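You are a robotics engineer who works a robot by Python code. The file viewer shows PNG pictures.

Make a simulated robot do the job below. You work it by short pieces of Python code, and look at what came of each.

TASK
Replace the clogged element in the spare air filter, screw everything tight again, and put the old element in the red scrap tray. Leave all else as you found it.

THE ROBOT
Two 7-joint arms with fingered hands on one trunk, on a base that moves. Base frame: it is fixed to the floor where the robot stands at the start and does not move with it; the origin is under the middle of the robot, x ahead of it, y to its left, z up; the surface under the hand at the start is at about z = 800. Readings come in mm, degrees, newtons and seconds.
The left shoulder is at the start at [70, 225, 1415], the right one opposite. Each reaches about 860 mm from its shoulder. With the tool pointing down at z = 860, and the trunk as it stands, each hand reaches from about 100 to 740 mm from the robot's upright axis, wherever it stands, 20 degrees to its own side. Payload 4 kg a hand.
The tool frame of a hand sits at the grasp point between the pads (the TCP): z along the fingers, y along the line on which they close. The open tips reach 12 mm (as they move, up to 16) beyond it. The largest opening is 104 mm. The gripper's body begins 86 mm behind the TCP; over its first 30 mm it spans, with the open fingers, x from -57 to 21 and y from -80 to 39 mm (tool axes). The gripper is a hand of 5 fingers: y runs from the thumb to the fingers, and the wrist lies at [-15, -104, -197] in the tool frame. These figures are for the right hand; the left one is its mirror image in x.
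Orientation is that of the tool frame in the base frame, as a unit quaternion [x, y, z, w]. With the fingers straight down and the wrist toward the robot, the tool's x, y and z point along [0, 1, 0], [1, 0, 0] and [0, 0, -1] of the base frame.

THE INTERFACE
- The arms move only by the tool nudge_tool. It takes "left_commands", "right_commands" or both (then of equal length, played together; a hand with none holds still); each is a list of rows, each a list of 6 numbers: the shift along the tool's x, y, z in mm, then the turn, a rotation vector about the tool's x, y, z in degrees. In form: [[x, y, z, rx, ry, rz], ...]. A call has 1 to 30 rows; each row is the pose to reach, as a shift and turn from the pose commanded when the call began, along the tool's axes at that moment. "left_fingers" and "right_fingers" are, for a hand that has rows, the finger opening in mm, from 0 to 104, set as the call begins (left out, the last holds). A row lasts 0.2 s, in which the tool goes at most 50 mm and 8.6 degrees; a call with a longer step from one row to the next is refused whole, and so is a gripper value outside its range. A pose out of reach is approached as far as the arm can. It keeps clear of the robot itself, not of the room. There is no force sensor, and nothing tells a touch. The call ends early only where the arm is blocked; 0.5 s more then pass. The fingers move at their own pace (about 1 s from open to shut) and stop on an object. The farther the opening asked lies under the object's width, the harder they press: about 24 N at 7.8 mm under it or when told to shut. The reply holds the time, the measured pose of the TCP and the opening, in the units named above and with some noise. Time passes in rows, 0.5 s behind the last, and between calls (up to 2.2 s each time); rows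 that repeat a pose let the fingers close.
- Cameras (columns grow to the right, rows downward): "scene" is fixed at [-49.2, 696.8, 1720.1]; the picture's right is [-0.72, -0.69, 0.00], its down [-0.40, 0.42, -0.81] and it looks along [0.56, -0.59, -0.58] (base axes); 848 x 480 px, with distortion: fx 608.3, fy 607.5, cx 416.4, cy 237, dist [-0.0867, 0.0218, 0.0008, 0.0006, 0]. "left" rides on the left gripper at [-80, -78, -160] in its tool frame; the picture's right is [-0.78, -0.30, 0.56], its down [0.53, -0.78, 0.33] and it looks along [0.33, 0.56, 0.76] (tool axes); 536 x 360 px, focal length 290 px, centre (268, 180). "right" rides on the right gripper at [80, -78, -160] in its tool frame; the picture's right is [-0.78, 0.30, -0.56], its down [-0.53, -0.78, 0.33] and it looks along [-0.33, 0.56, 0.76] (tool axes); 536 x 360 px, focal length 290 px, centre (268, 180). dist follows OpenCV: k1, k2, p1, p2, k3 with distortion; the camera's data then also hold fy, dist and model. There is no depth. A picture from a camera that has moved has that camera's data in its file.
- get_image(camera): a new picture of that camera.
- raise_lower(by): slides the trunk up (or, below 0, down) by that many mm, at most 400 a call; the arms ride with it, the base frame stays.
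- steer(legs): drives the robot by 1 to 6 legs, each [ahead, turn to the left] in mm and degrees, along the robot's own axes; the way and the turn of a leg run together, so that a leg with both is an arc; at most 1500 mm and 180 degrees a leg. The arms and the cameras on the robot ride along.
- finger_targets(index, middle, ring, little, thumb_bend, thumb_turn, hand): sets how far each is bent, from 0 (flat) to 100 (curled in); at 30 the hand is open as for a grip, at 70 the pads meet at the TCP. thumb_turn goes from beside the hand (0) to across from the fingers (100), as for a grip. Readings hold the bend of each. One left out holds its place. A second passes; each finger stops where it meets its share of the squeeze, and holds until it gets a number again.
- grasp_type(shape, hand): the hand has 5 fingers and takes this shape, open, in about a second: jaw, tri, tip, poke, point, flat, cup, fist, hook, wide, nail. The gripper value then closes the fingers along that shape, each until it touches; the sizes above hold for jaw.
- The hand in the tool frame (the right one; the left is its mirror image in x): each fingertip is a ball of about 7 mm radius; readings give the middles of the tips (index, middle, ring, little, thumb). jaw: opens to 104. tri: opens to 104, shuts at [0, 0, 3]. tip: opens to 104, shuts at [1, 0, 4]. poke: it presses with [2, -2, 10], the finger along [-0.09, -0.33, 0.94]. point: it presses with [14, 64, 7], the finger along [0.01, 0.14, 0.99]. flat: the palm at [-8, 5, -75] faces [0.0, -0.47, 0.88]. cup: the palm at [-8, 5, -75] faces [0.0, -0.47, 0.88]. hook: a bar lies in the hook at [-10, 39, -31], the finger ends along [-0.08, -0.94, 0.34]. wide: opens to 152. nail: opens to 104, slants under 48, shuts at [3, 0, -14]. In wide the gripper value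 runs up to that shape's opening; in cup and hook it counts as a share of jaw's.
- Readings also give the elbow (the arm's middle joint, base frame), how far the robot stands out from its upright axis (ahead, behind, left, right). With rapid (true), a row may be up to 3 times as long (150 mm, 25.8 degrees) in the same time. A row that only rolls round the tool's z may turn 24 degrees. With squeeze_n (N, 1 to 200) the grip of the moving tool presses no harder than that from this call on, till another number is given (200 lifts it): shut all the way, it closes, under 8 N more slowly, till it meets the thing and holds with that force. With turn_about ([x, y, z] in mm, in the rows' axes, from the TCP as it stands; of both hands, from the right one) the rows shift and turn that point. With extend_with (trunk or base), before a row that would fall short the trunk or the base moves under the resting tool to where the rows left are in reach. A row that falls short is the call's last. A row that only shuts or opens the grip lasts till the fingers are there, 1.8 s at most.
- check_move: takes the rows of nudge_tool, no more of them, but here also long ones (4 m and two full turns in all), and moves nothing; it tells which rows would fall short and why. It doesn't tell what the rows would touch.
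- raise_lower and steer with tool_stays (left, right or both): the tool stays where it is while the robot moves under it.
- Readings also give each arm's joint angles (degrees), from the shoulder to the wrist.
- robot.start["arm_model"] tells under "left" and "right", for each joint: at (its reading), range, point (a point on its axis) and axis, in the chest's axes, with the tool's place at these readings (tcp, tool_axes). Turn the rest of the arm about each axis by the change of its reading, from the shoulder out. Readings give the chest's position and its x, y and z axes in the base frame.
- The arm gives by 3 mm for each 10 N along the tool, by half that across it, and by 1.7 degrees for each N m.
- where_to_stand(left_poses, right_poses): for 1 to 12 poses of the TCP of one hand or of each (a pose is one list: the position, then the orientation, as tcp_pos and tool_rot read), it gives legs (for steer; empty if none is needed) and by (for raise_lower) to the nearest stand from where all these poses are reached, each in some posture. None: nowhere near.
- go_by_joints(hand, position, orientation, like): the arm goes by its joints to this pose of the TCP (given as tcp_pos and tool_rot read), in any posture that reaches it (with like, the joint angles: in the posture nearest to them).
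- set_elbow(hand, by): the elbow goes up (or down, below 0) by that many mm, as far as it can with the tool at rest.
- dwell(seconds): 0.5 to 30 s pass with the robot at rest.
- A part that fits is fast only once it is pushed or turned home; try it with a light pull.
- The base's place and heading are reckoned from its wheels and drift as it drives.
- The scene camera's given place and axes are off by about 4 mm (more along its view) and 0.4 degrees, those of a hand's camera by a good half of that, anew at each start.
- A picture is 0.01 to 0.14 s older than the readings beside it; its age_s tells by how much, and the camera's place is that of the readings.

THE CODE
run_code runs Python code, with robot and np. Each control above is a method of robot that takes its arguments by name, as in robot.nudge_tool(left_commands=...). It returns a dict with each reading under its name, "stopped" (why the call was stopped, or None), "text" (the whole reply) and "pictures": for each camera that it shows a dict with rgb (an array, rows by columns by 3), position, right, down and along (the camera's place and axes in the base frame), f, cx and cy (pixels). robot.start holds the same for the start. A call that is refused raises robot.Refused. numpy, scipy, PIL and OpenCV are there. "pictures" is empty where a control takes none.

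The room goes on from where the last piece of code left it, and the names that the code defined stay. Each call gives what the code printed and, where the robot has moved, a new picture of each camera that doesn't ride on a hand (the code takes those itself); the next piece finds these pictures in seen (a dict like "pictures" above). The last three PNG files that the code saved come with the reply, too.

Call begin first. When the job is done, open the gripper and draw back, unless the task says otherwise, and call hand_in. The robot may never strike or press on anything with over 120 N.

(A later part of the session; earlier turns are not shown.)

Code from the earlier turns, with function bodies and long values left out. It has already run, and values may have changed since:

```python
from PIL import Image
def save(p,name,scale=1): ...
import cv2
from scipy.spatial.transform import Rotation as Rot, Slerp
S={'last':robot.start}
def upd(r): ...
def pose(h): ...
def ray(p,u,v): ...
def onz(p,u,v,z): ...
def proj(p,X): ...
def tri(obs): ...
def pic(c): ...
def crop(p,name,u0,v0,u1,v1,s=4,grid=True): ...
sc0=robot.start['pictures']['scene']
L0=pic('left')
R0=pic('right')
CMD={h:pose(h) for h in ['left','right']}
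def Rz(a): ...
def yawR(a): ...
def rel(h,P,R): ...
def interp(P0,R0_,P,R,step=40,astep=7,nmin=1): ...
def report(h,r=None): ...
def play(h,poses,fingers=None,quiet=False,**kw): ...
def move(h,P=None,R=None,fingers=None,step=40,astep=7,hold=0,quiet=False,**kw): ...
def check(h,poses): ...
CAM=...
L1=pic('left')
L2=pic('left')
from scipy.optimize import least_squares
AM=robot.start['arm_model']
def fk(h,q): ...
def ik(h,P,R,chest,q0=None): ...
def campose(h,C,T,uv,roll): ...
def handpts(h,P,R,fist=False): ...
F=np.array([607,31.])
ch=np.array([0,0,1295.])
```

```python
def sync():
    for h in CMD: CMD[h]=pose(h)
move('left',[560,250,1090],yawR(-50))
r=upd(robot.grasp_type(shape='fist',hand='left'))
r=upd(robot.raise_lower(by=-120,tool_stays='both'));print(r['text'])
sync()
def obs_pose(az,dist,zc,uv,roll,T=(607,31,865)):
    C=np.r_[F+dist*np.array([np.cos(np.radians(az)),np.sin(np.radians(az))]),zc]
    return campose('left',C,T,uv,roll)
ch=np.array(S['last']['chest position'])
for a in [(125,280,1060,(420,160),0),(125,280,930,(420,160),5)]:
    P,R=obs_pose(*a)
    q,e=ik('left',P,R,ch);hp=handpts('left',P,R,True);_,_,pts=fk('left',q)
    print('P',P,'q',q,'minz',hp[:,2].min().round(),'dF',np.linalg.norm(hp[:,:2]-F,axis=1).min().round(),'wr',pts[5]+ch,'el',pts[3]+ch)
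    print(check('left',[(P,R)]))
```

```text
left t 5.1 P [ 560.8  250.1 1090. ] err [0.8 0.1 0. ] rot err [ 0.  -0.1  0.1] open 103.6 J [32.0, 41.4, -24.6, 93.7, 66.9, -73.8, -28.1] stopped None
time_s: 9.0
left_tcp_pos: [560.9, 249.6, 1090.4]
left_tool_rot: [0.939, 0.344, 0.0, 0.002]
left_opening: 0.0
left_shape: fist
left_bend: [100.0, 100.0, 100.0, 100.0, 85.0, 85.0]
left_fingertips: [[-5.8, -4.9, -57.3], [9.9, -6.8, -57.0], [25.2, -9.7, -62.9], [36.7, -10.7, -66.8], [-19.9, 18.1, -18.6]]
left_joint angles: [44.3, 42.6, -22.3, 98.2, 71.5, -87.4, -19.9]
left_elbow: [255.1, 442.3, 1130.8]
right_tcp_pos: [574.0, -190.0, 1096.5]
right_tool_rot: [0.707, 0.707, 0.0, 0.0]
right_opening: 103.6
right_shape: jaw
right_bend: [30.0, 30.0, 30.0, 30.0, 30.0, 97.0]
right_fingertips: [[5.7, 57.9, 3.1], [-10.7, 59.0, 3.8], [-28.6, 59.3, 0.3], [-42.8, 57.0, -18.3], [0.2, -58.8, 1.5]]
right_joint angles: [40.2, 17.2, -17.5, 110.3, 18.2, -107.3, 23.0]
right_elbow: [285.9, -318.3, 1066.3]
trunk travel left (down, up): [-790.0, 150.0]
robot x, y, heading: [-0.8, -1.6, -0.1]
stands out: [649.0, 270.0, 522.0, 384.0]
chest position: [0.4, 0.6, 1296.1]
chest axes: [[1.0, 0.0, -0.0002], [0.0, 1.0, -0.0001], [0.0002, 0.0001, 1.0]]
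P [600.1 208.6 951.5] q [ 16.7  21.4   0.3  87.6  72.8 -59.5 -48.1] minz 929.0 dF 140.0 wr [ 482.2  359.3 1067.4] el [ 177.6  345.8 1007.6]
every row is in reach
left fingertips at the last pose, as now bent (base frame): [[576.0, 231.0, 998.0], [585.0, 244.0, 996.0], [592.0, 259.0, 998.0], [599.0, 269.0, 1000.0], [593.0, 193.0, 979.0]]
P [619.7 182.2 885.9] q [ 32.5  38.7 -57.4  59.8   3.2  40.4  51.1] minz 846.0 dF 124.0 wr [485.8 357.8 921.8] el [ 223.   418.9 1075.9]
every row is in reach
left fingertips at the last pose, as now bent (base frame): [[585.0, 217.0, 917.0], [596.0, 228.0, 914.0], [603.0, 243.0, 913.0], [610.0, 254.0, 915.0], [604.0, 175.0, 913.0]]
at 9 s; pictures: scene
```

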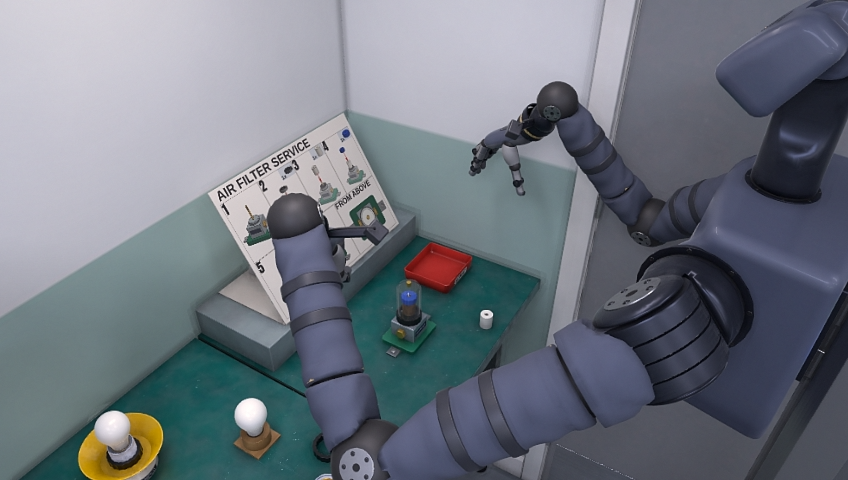

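```python
print('can',tri([(sc0,326,480),(L0,260,362)]))
print('bulb',tri([(sc0,250,413),(L0,281,263)]))
L3=pic('left')
P,R=obs_pose(125,280,1060,(420,160),0)
move('left',P,R)
L4=pic('left');save(L4,'left.png',2.5)
crop(L4,'c.png',320,70,520,250,6)
```

```text
can (array([458.1, 434.4, 904.9]), [52.5, 52.5])
bulb (array([615.7, 416.8, 867.5]), [2.0, 2.0])
left t 11.0 P [598.8 209.6 953.2] err [-1.3  1.   1.7] rot err [ 0.3  0.  -0.3] open 0.0 J [17.7, 30.9, -10.6, 87.7, 81.0, -50.1, -45.3] stopped None
at 11 s; pictures: scene, left.png, c.png
```

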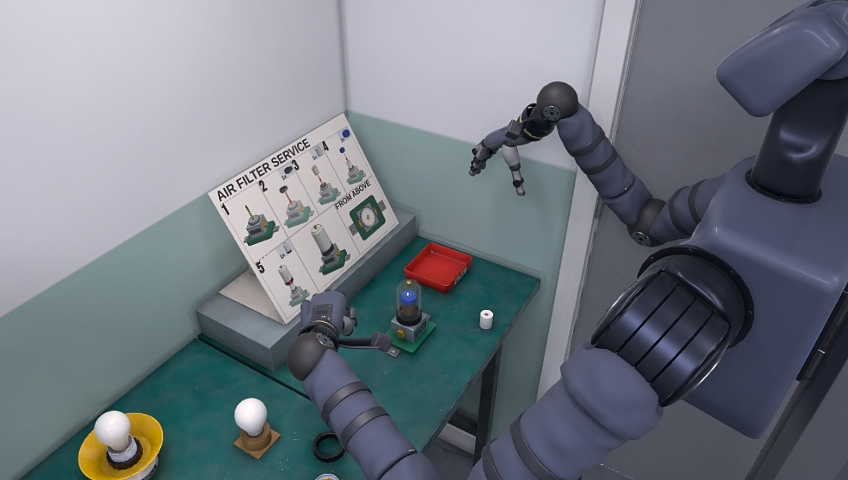

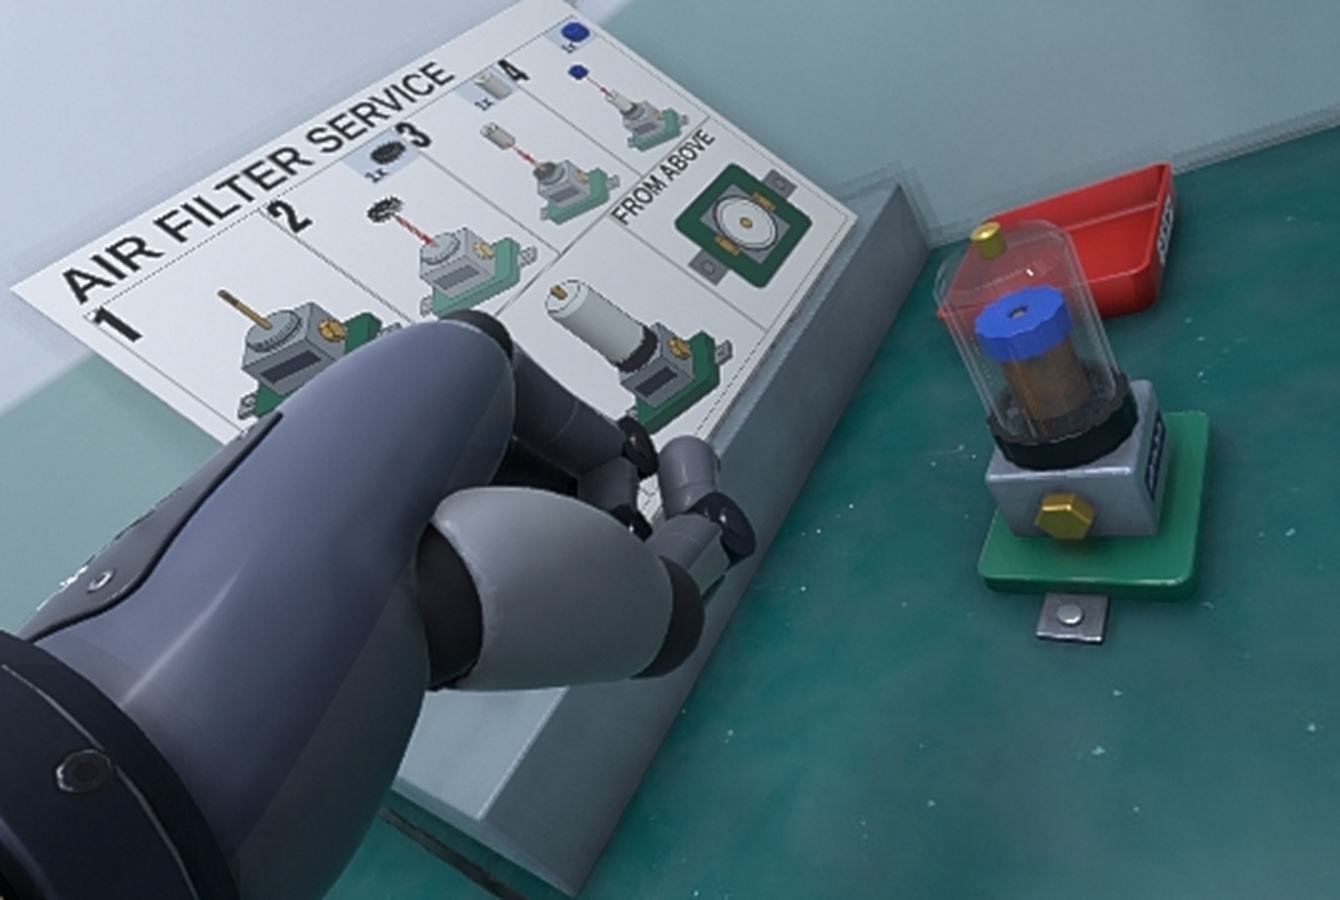

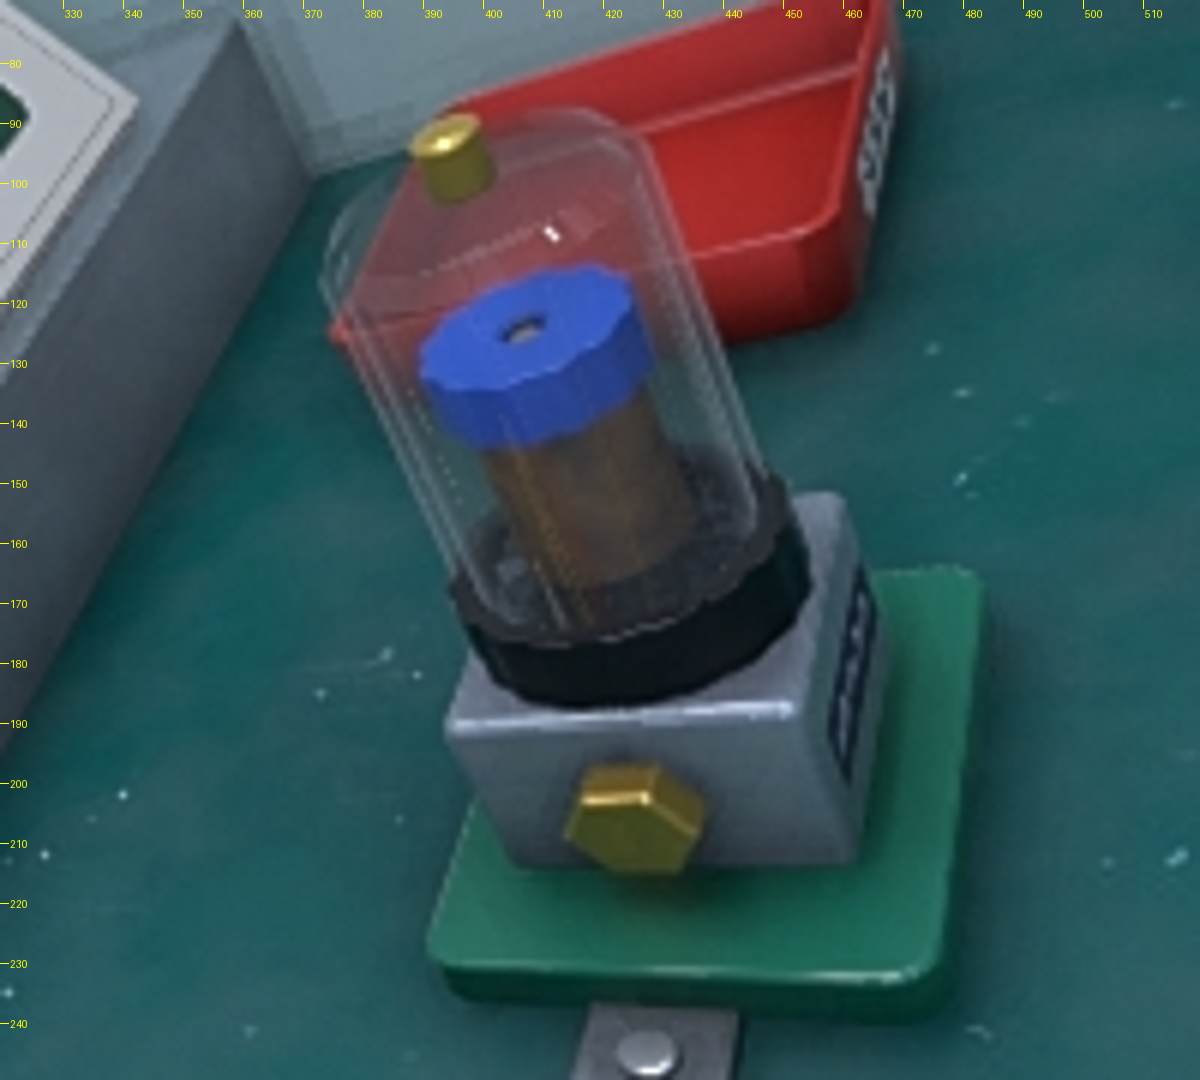

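```python
r=upd(robot.grasp_type(shape='tri',hand='right'));print(r['right_opening'],r['right_fingertips'],r['right_bend'])
for o in [70,50,36,26]:
    move('right',fingers=o,hold=3,quiet=True);r=S['last'];print(o,r['right_opening'],r['right_fingertips'],r['right_bend'])
move('right',[500,-60,1000],yawR(20),fingers=90)
R1=pic('right');save(R1,'right.png',2.5)
```

```text
102.1 [[9.4, 57.9, 3.6], [-9.0, 58.8, 4.6], [-25.5, -6.6, -51.8], [-37.2, -8.9, -56.0], [0.2, -58.8, 1.5]] [31.0, 30.0, 93.0, 93.0, 30.0, 97.0]
70 70.3 [[9.3, 41.4, 3.9], [-8.7, 41.8, 4.6], [-25.1, -6.5, -55.2], [-35.8, -7.8, -61.8], [-0.7, -43.3, 3.1]] [43.0, 43.0, 95.0, 96.0, 43.0, 99.0]
50 49.4 [[9.5, 32.3, 3.6], [-8.9, 32.6, 4.2], [-25.1, -6.5, -55.2], [-35.8, -7.8, -61.8], [-0.2, -32.8, 3.3]] [51.0, 51.0, 95.0, 96.0, 50.0, 100.0]
36 36.5 [[9.1, 24.9, 4.4], [-9.4, 25.1, 3.9], [-25.1, -6.5, -55.2], [-34.8, -8.1, -60.8], [0.2, -25.9, 3.3]] [56.0, 56.0, 95.0, 96.0, 55.0, 100.0]
26 25.0 [[9.3, 19.4, 3.6], [-8.6, 20.4, 4.0], [-24.9, -6.7, -55.6], [-38.2, -8.1, -62.2], [0.2, -21.1, 2.7]] [59.0, 60.0, 95.0, 96.0, 60.0, 100.0]
right t 19.6 P [499.5 -58.4 999.1] err [-0.5  1.6 -0.9] rot err [ 0.1 -0.2  0.2] open 89.6 J [26.0, 12.2, -32.2, 117.0, 15.1, -95.4, 20.2] stopped None
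at 20 s; pictures: scene, right.png
```

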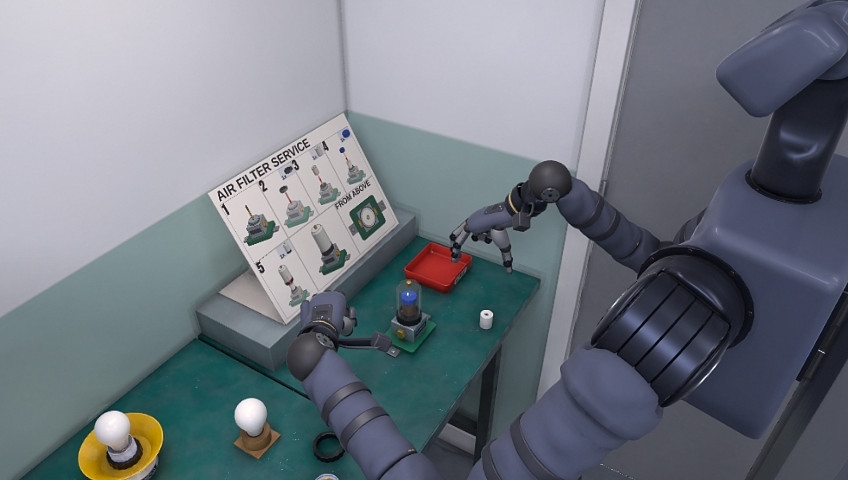

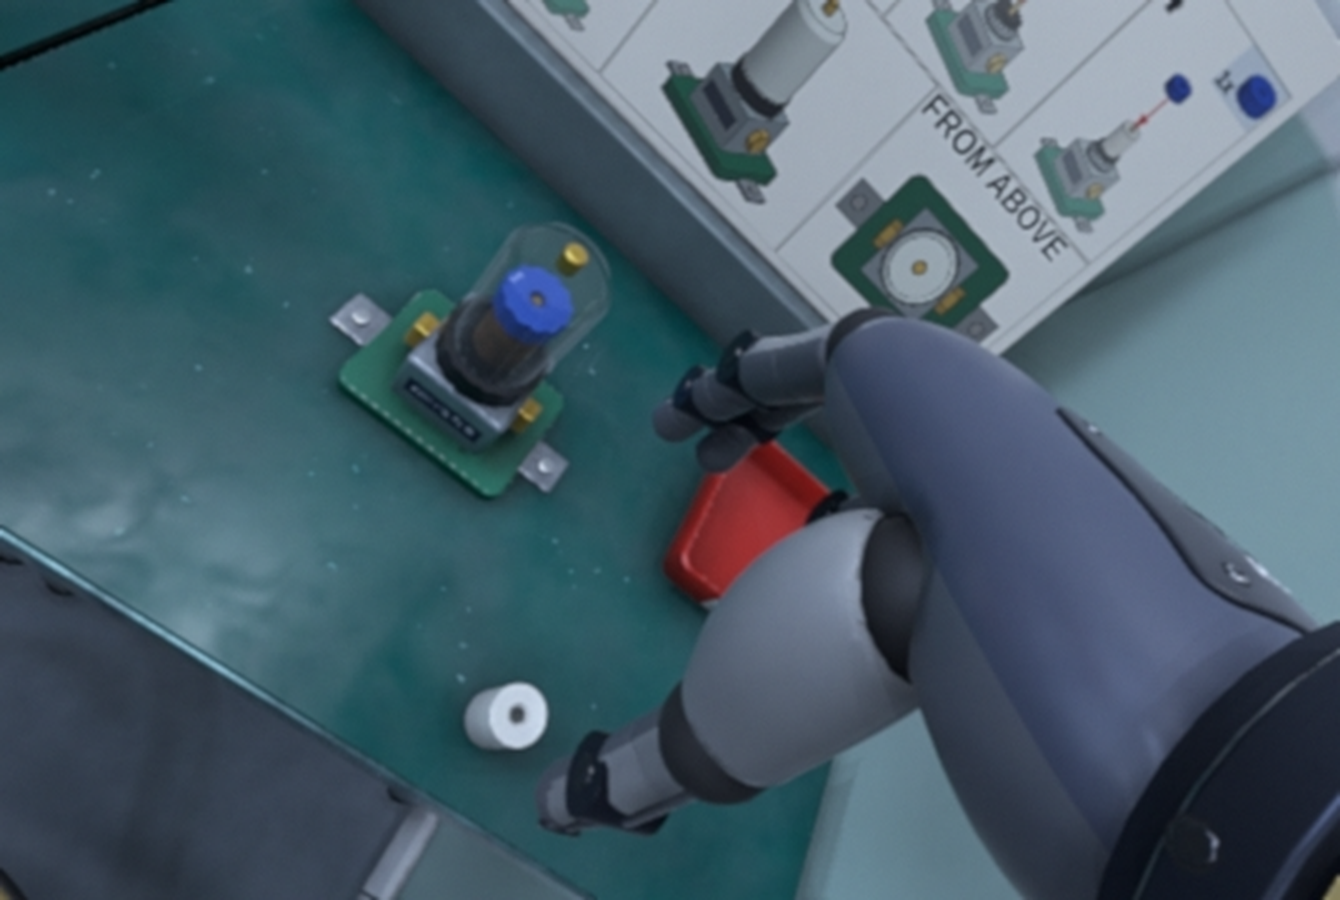

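```python
move('right',[560,0,1000],yawR(0))
RV=[]
for y in [-30,10,50,90]:
    move('right',[607,31,975],yawR(y),hold=2)
    p=pic('right');RV.append((p,pose('right')))
def montage(ps,name,boxes,s=5,cols=2):
    ims=[]
    for p,b in zip(ps,boxes):
        crop(p,'_t.png',*b,s=s);ims.append(Image.open('_t.png').copy())
    w=max(i.width for i in ims);h=max(i.height for i in ims)
    rows=(len(ims)+cols-1)//cols
    M=Image.new('RGB',(w*cols,h*rows))
    for k,i in enumerate(ims):M.paste(i,((k%cols)*w,(k//cols)*h))
    import os;os.remove('_t.png')
    M.save(name)
montage([p for p,_ in RV],'m.png',[(130,200,290,340)]*4)
```

```text
right t 20.7 P [ 559.6    1.  1000.1] err [-0.4  1.   0.1] rot err [-0.2  0.4 -0. ] open 89.6 J [41.9, 5.9, -47.6, 98.2, 7.9, -97.4, 48.3] stopped None
right t 22.4 P [606.   30.9 975.9] err [-1.  -0.1  0.9] rot err [-0.2  0.  -0.3] open 89.6 J [51.5, -5.8, -54.8, 71.7, 1.2, -101.5, 77.6] stopped None
right t 24.0 P [605.4  31.3 976.5] err [-1.6  0.3  1.5] rot err [-0.1 -0.2  0.1] open 89.6 J [53.0, 8.3, -59.7, 83.8, 21.5, -80.2, 48.2] stopped None
right t 25.7 P [605.7  31.6 976.1] err [-1.3  0.6  1.1] rot err [-0.  -0.1  0.1] open 89.6 J [56.3, 13.8, -58.9, 78.1, 51.9, -64.4, 1.3] stopped None
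right t 27.4 P [606.   32.3 974.7] err [-1.   1.3 -0.3] rot err [ 0.2 -0.  -0.1] open 89.6 J [62.3, 7.3, -56.1, 55.8, 80.4, -73.6, -54.8] stopped None
at 27 s; pictures: scene, m.png
```

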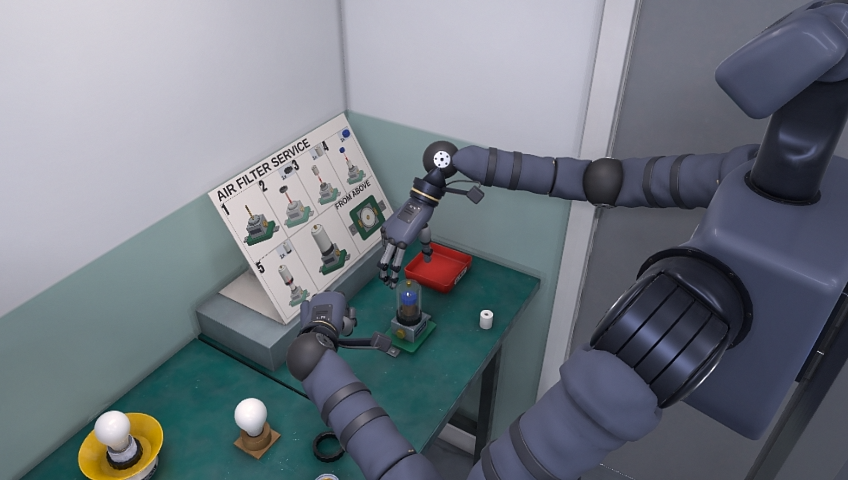

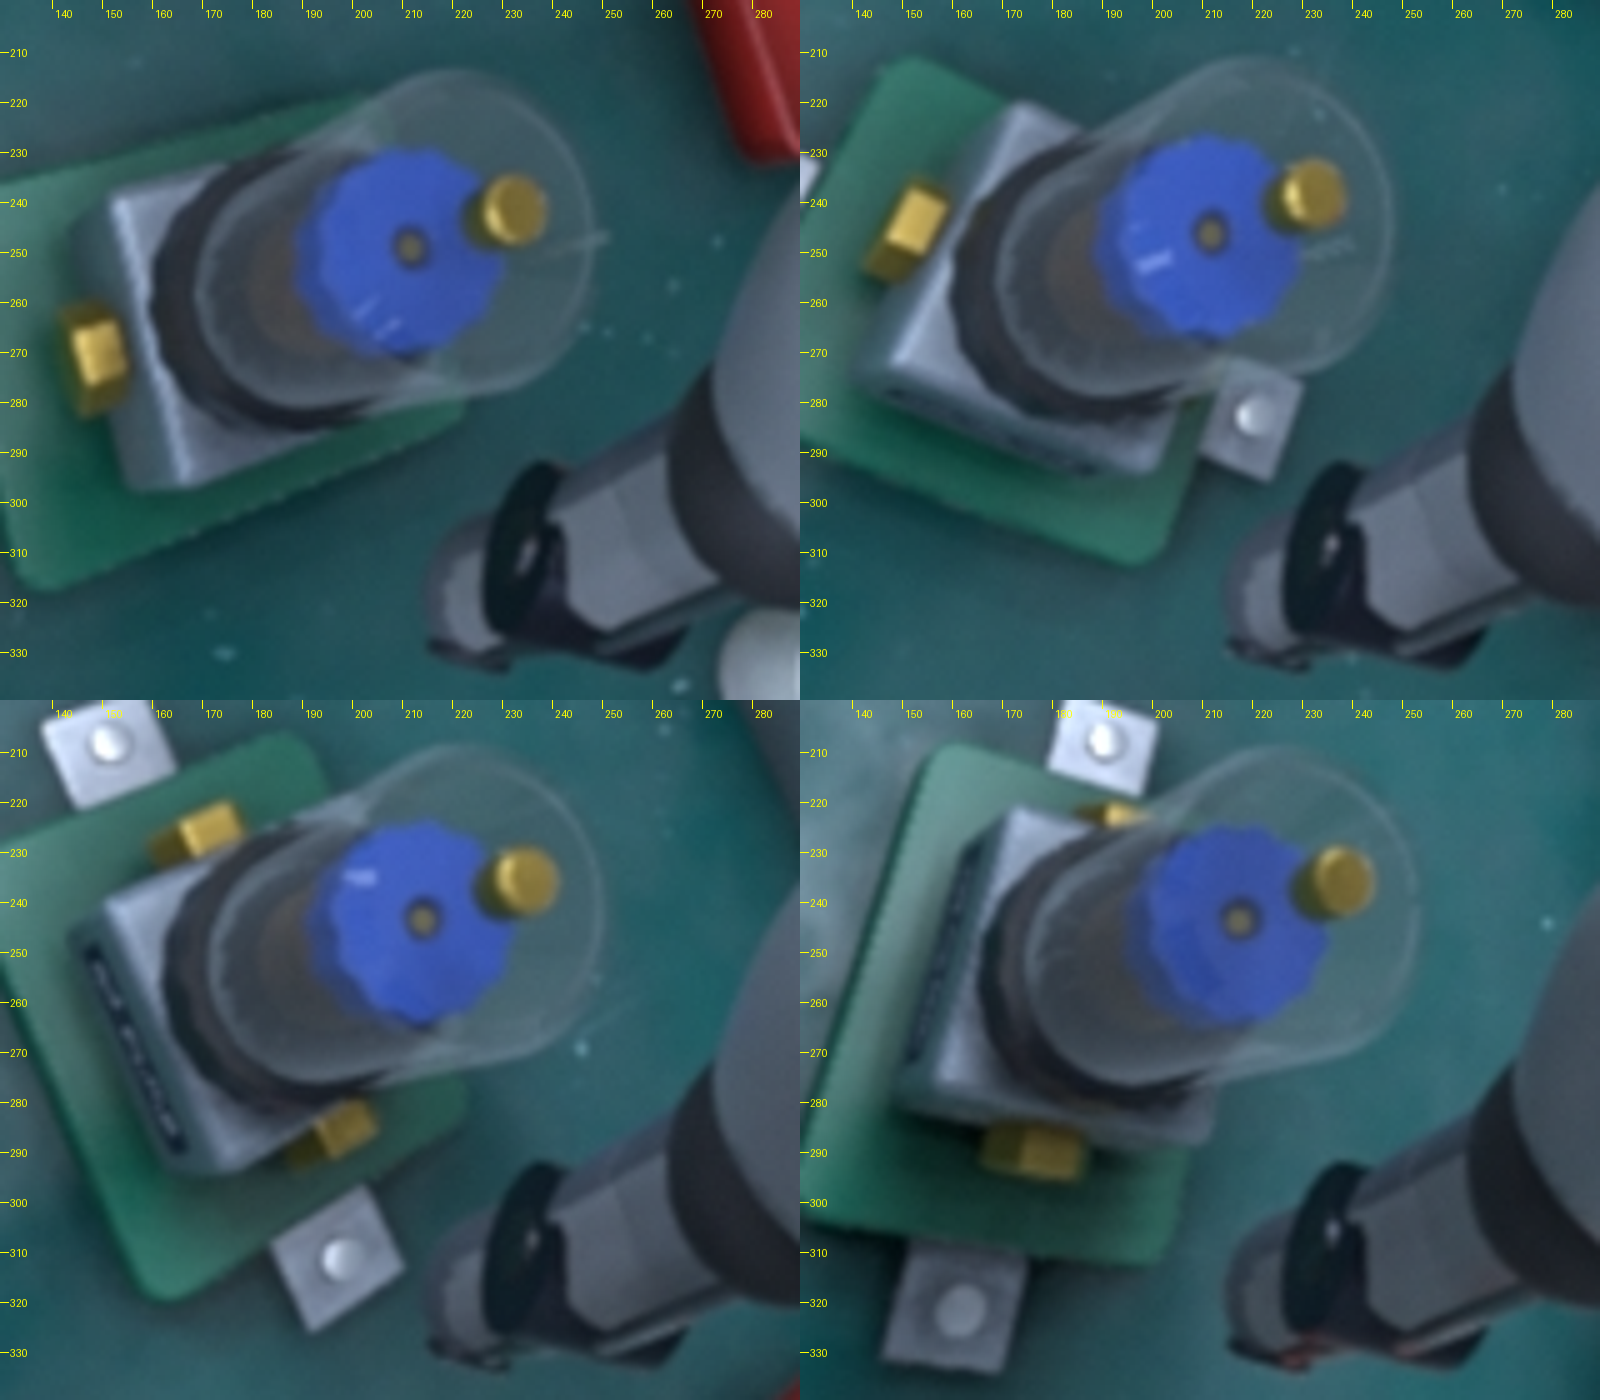

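```python
OBS=[]  # (cam,pic,pointname,u,v)
for (p,_),d,s in zip(RV,[(232.5,241.3),(232.7,238.1),(235.1,235.7),(238.3,235.7)],[(211.5,249.1),(211.7,246.3),(214.1,243.5),(217.5,243.7)]):
    OBS+=[('right',p,'drain',*d),('right',p,'stud',*s)]
f25=lambda x,y:(x/2.5-.5,y/2.5-.5)
OBS+=[('right',R1,'drain',*f25(575,253)),('right',R1,'stud',*f25(537,301)),('right',R1,'boltL',*f25(361,317)),('right',R1,'boltR',*f25(545,466)),('right',R1,'new',*f25(517,715))]
OBS+=[('right',R0,'new',107/2-.5,588/2-.5),('right',R0,'boltR',108/2-.5,374/2-.5)]
f5=lambda x,y:(130+x/5-.5,200+y/5-.5)
OBS+=[('right',RV[1][0],'boltR',*f5(455,414)),('right',RV[2][0],'boltR',*f5(343,559)),('right',RV[2][0],'boltL',*f5(109,44)),('right',RV[3][0],'boltL',*f5(304,42)),('right',RV[3][0],'boltR',*f5(161,610))]
f6=lambda x,y:(320+x/6-.5,70+y/6-.5)
OBS+=[('left',L4,'drain',*f6(446,136)),('left',L4,'stud',*f6(523,333)),('left',L4,'boltL',*f6(647,1052))]
OBS+=[('left',L1,'drain',*f25(998,349)),('left',L1,'stud',*f25(1035,384)),('left',L1,'boltL',*f25(1124,571)),('left',L1,'boltR',*f25(1104,359)),('left',L0,'boltL',1046/2-.5,343/2-.5)]
CAL={'left':np.zeros(6),'right':np.zeros(6)}
def fix(p,c,cal=None):
    cal=CAL[c] if cal is None else cal
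    M=np.array([p['right'],p['down'],p['along']]).T
    q=dict(p);q['position']=np.array(p['position'])+M@cal[:3]
    M2=M@Rot.from_rotvec(cal[3:],degrees=True).as_matrix()
    q['right'],q['down'],q['along']=M2.T
    return q
PT={'drain':[607,31,932],'stud':[607,31,905],'boltL':[594,90,790],'boltR':[620,-28,790],'new':[505,-99,826]}
def bundle(axial=('drain','stud')):
    names=list(PT)
    def unpack(x): return {'left':x[:6],'right':x[6:12]},{n:x[12+3*i:15+3*i] for i,n in enumerate(names)}
    def f(x):
        cal,pt=unpack(x);res=[]
        for c,p,n,u,v in OBS: res+=list((proj(fix(p,c,cal[c]),pt[n])[0]-(u,v))/0.6)
        for c in cal: res+=list(cal[c][:3]/2.0)+list(cal[c][3:]/0.3)
        for n in axial[1:]: res+=list((pt[n][:2]-pt[axial[0]][:2])/0.3)
        return np.array(res)
    s=least_squares(f,np.r_[CAL['left'],CAL['right'],np.ravel([PT[n] for n in names])])
    cal,pt=unpack(s.x);CAL.update(cal);PT.update(pt)
    sd=np.sqrt(np.diag(np.linalg.inv(s.jac.T@s.jac)))
    with np.printoptions(precision=2):
        print(cal)
        for i,n in enumerate(names):print(n,pt[n],sd[12+3*i:15+3*i])
        print('res px',(s.fun[:2*len(OBS)]*0.6).round(1))
bundle()
```

```text
{'left': array([-1.38,  1.82, -0.93, -0.27, -0.23, -0.21]), 'right': array([ 3.17,  0.28,  1.31, -0.28, -0.16,  0.28])}
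drain [604.4   36.1  945.95] [0.25 0.26 1.05]
stud [604.36  36.17 908.93] [0.26 0.26 1.07]
boltL [590.29  96.78 805.19] [0.5  0.42 1.16]
boltR [616.95 -24.3  805.08] [0.56 0.47 1.64]
new [ 505.15 -100.3   830.72] [0.72 0.61 2.46]
res px [-0.4  0.8 -0.2  0.5  1.  -0.2  1.  -0.2  0.2 -1.   0.1 -0.6 -0.1  0.1 -0.5  0.4 -0.1  0.7 -0.5 -0.1 -0.6  0.4 -0.1  0.3  0.   0.4 -0.2 -0.4 -0.1 -0.4  0.7
  0.5 -0.1 -0.5  0.2 -0.6  0.2  0.1 -0.7 -0.  -0.3  0.   0.3  0.2  0.1  0.4  0.3 -0.2 -0.4 -0.2 -0.3 -0.1 -0.7  0.6  0.6 -0.6]
at 27 s; pictures: none, as the robot has not moved
```

```python
F=np.array([604.4,36.1])
move('right',[*F,985],yawR(30))
P,R=obs_pose(125,270,970,(420,165),5,T=(*F,885))
q,e=ik('left',P,R,ch,np.array(S['last']['left_joint angles']));hp=handpts('left',P,R,True);_,_,pts=fk('left',q)
print('P',P,'q',q,'minz',hp[:,2].min().round(),'dF',np.linalg.norm(hp[:,:2]-F,axis=1).min().round(),'wr',pts[5]+ch,'el',pts[3]+ch)
move('left',P,R,hold=2)
def rect(p,c,center,half=(60,90),s=6):
    # rectified view on the vertical plane through center, facing the camera
    p=fix(p,c);center=np.array(center,float)
    d=center-p['position'];d[2]=0;d/=np.linalg.norm(d);e=np.array([d[1],-d[0],0])
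    a=np.arange(-half[0],half[0],1/s);b=np.arange(half[1],-half[1],-1/s)
    A,B=np.meshgrid(a,b);X=center+A[...,None]*e+B[...,None]*np.array([0,0,1.])
    Y=X-p['position'];z=Y@p['along']
    u=(Y@p['right'])/z*p['f']+p['cx'];v=(Y@p['down'])/z*p['f']+p['cy']
    im=Image.fromarray(cv2.remap(p['rgb'],u.astype('f4'),v.astype('f4'),cv2.INTER_CUBIC))
    from PIL import ImageDraw
    D=ImageDraw.Draw(im)
    for zz in range(int(np.ceil((center[2]-half[1])/10))*10,int(center[2]+half[1]),10):
        y=(center[2]+half[1]-zz)*s;D.line([(0,y),(14,y)],fill=(255,255,0));D.text((16,y-5),str(zz),fill=(255,255,0));D.line([(im.width-14,y),(im.width,y)],fill=(255,255,0))
    for aa in range(-(half[0]//10)*10,half[0],10):
        x=(aa+half[0])*s;D.line([(x,0),(x,14)],fill=(255,255,0));D.text((x+2,14),str(aa),fill=(255,255,0));D.line([(x,im.height-14),(x,im.height)],fill=(255,255,0))
    return im
L5=pic('left');save(L5,'left.png',2)
rect(L5,'left',[*F,890],(60,100)).save('c.png')
```

```text
right t 29.7 P [603.8  36.4 986. ] err [-0.6  0.3  1. ] rot err [ 0.1 -0.2 -0.2] open 89.6 J [56.6, 12.5, -61.5, 83.6, 36.5, -70.6, 29.5] stopped None
P [620.7 180.3 916.6] q [ 17.2  15.1   2.   69.4 100.3 -55.3 -84.8] minz 880.0 dF 115.0 wr [489.7 354.7 966.2] el [183.6 311.9 998. ]
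left t 30.9 P [620.1 180.7 917.2] err [-0.6  0.4  0.6] rot err [ 0.3 -0.  -0.2] open 0.0 J [17.3, 17.7, -1.6, 70.0, 103.7, -53.0, -84.7] stopped None
at 31 s; pictures: scene, left.png, c.png
```

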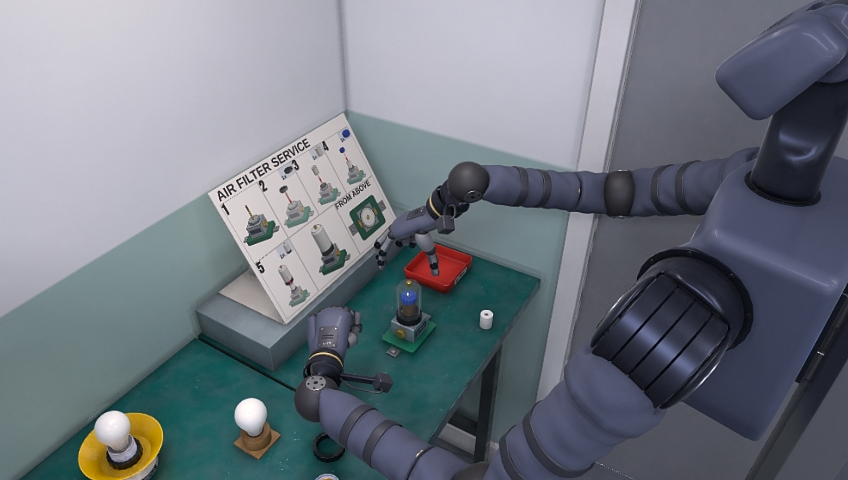

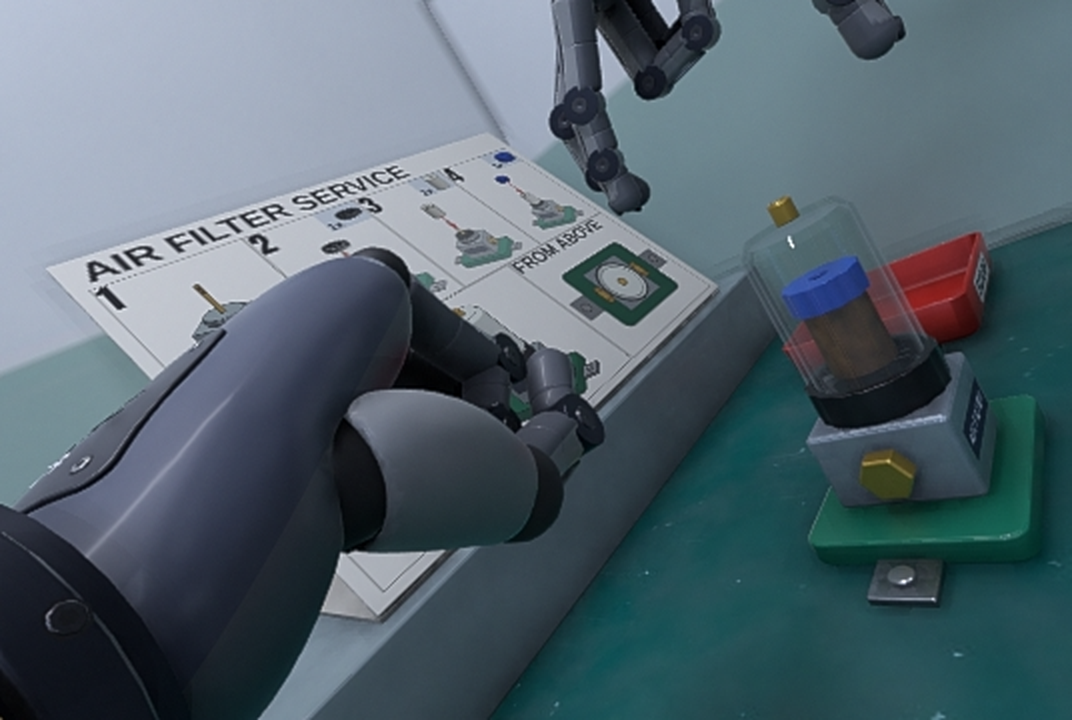

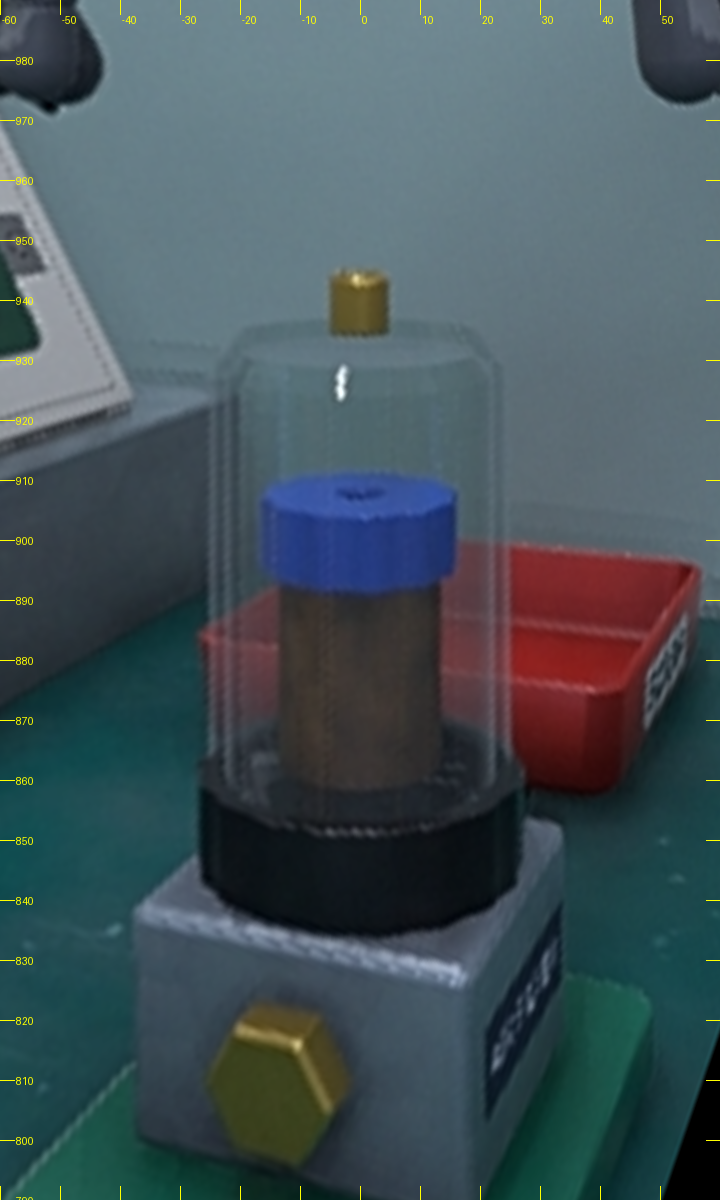

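```python
move('right',[*F,985],yawR(-30),fingers=72)
move('right',[*F,912],step=15,hold=2)
def look(name='m.png',zc=890,half=(60,80),box=(150,150,370,350),s=6):
    pl=pic('left');pr=pic('right')
    a=rect(pl,'left',[*F,zc],half,s)
    crop(pr,'_t.png',*box,s=a.height/(box[3]-box[1]));b=Image.open('_t.png').copy()
    import os;os.remove('_t.png')
    M=Image.new('RGB',(a.width+b.width,a.height));M.paste(a,(0,0));M.paste(b,(a.width,0));M.save(name)
    return pl,pr
pl,pr=look()
```

```text
right t 33.2 P [604.3  36.6 983.9] err [-0.1  0.5 -1.1] rot err [ 0.   0.2 -0.1] open 72.3 J [58.3, -3.1, -64.3, 71.8, 12.8, -101.7, 85.2] stopped None
right t 34.6 P [604.1  35.3 912.8] err [-0.3 -0.8  0.8] rot err [-0.   0.3  0. ] open 72.3 J [59.4, -1.9, -77.3, 64.9, 20.0, -91.1, 94.1] stopped None
at 35 s; pictures: scene, m.png
```

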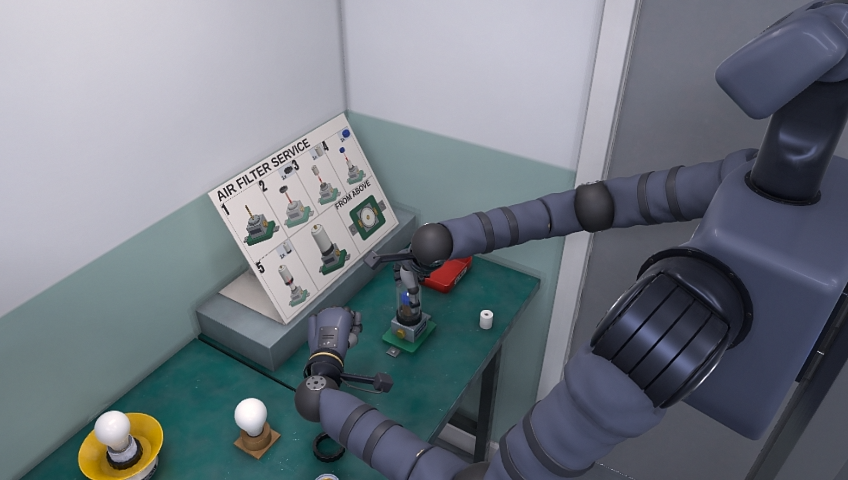

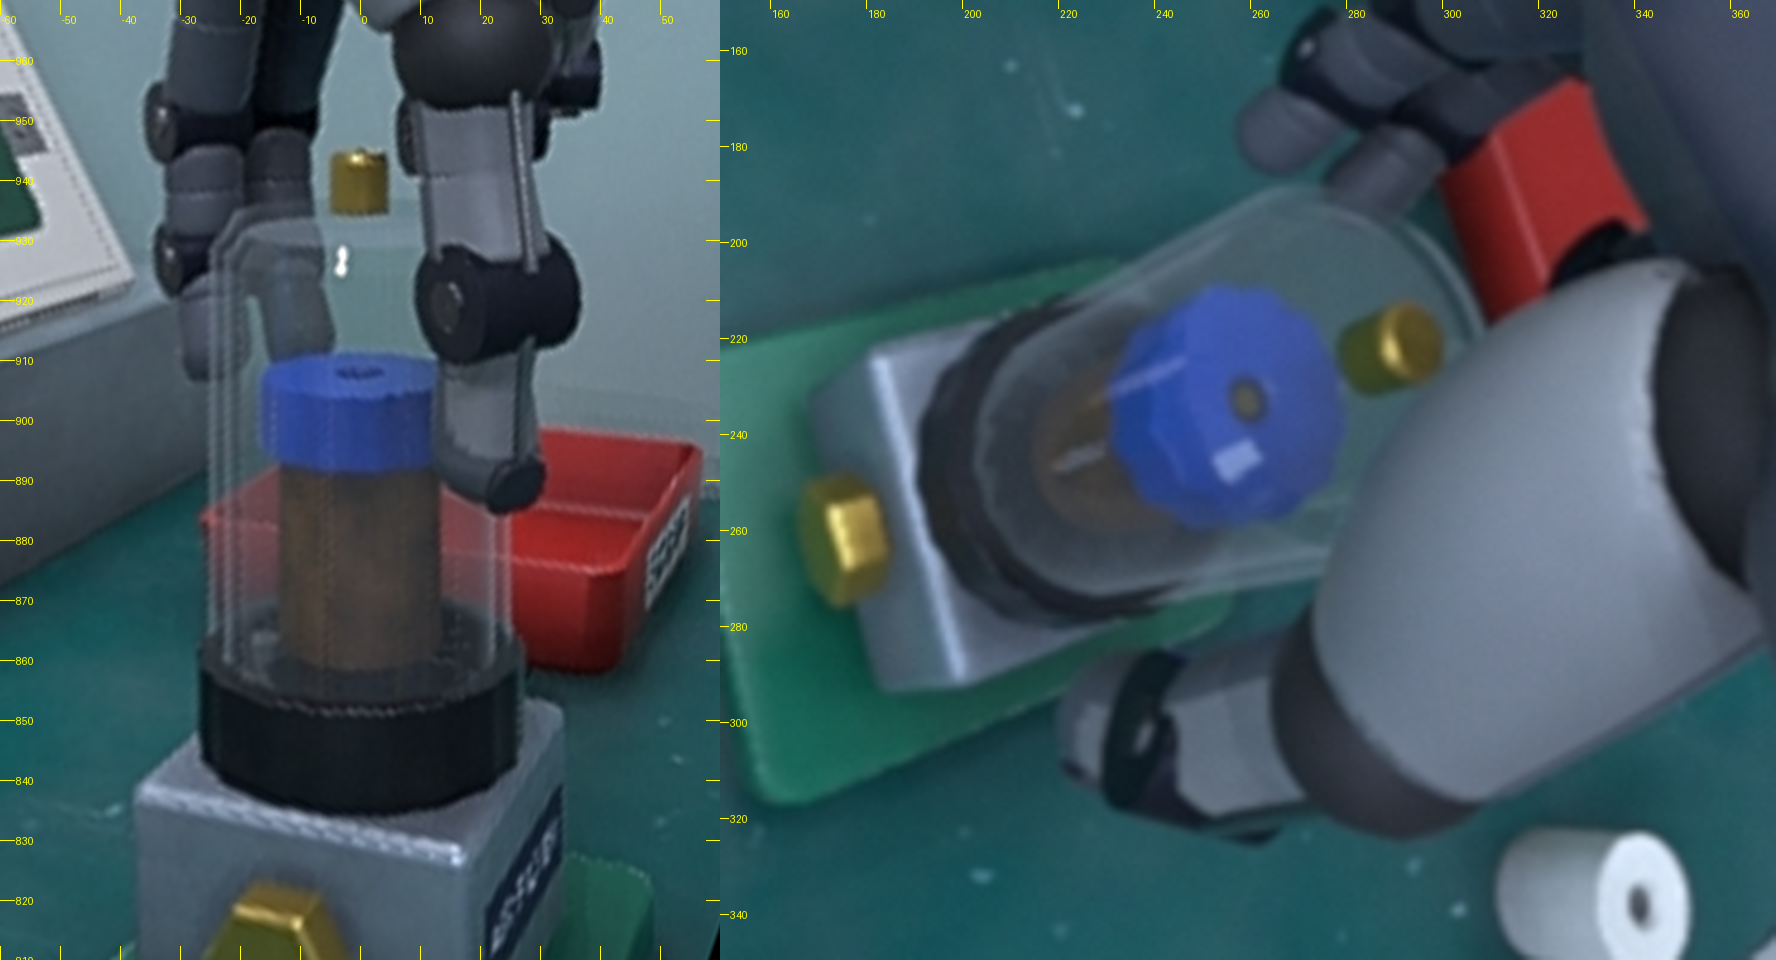

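```python
REF=np.array(rect(L5,'left',[*F,890],(60,100),6))
def patch(im,a0,a1,z0,z1,zc=890,half=(60,100),s=6):
    return im[int((zc+half[1]-z1)*s):int((zc+half[1]-z0)*s),int((a0+half[0])*s):int((a1+half[0])*s)]
def match(im,box,ref=None,up=20,dn=5,side=5):
    ref=REF if ref is None else ref
    a0,a1,z0,z1=box
    T=patch(ref,*box);I=patch(im,a0-side,a1+side,z0-dn,z1+up)
    m=cv2.matchTemplate(I,T,cv2.TM_CCOEFF_NORMED);_,sc,_,loc=cv2.minMaxLoc(m)
    return np.array([loc[0]/6-side,up-loc[1]/6]),sc
BOX={'plug':(-28,0,800,826),'drain':(-8,8,932,948),'collar':(-20,20,832,858),'nut':(-19,19,888,914)}
def meas(p,keys=('drain','collar')):
    im=np.array(rect(p,'left',[*F,890],(60,100),6))
    b,s=match(im,BOX['plug'],up=5)
    out={}
    for k in keys:
        d,s=match(im,BOX[k]);out[k]=(list(np.round(d-b,2)),round(s,2))
    print('  base',b,{k:([float(x) for x in v[0]],v[1]) for k,v in out.items()})
    return out
def tips(h='right'):
    r=S['last'];print('  tips',np.array(r[h+'_fingertips'])[[0,1,4]].tolist(),'open',r[h+'_opening'])
meas(pl)
move('right',fingers=0,hold=4);tips()
pl,pr=look('a.png');meas(pl)
move('right',[*F,912.2],yawR(0),astep=5,hold=1);tips()
pl,pr=look('b.png');meas(pl)
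```

```text
base [0. 0.] {'drain': ([-0.17, 0.17], 0.8), 'collar': ([-0.17, 0.0], 0.98)}
right t 37.0 P [604.1  35.5 912.6] err [-0.3 -0.6  0.6] rot err [-0.   0.3  0. ] open 37.9 J [59.4, -1.9, -77.3, 65.0, 20.0, -91.0, 94.1] stopped None
  tips [[8.5, 27.4, 4.4], [-9.0, 28.0, 3.9], [-0.5, -27.2, 3.4]] open 37.9
  base [0. 0.] {'drain': ([-0.17, 0.0], 0.45), 'collar': ([0.83, 0.0], 0.98)}
right t 39.1 P [602.9  37.9 913.1] err [-1.5  1.8  0.9] rot err [-0.1 -0.1  0.3] open 36.6 J [60.4, 8.5, -80.7, 76.5, 25.4, -73.5, 72.1] stopped None
  tips [[8.5, 27.4, 4.4], [-9.0, 28.0, 3.9], [-3.2, -26.8, 2.2]] open 36.6
  base [0. 0.] {'drain': ([-2.5, 11.0], 0.47), 'collar': ([-0.33, 0.17], 0.98)}
at 39 s; pictures: scene, a.png, b.png
```

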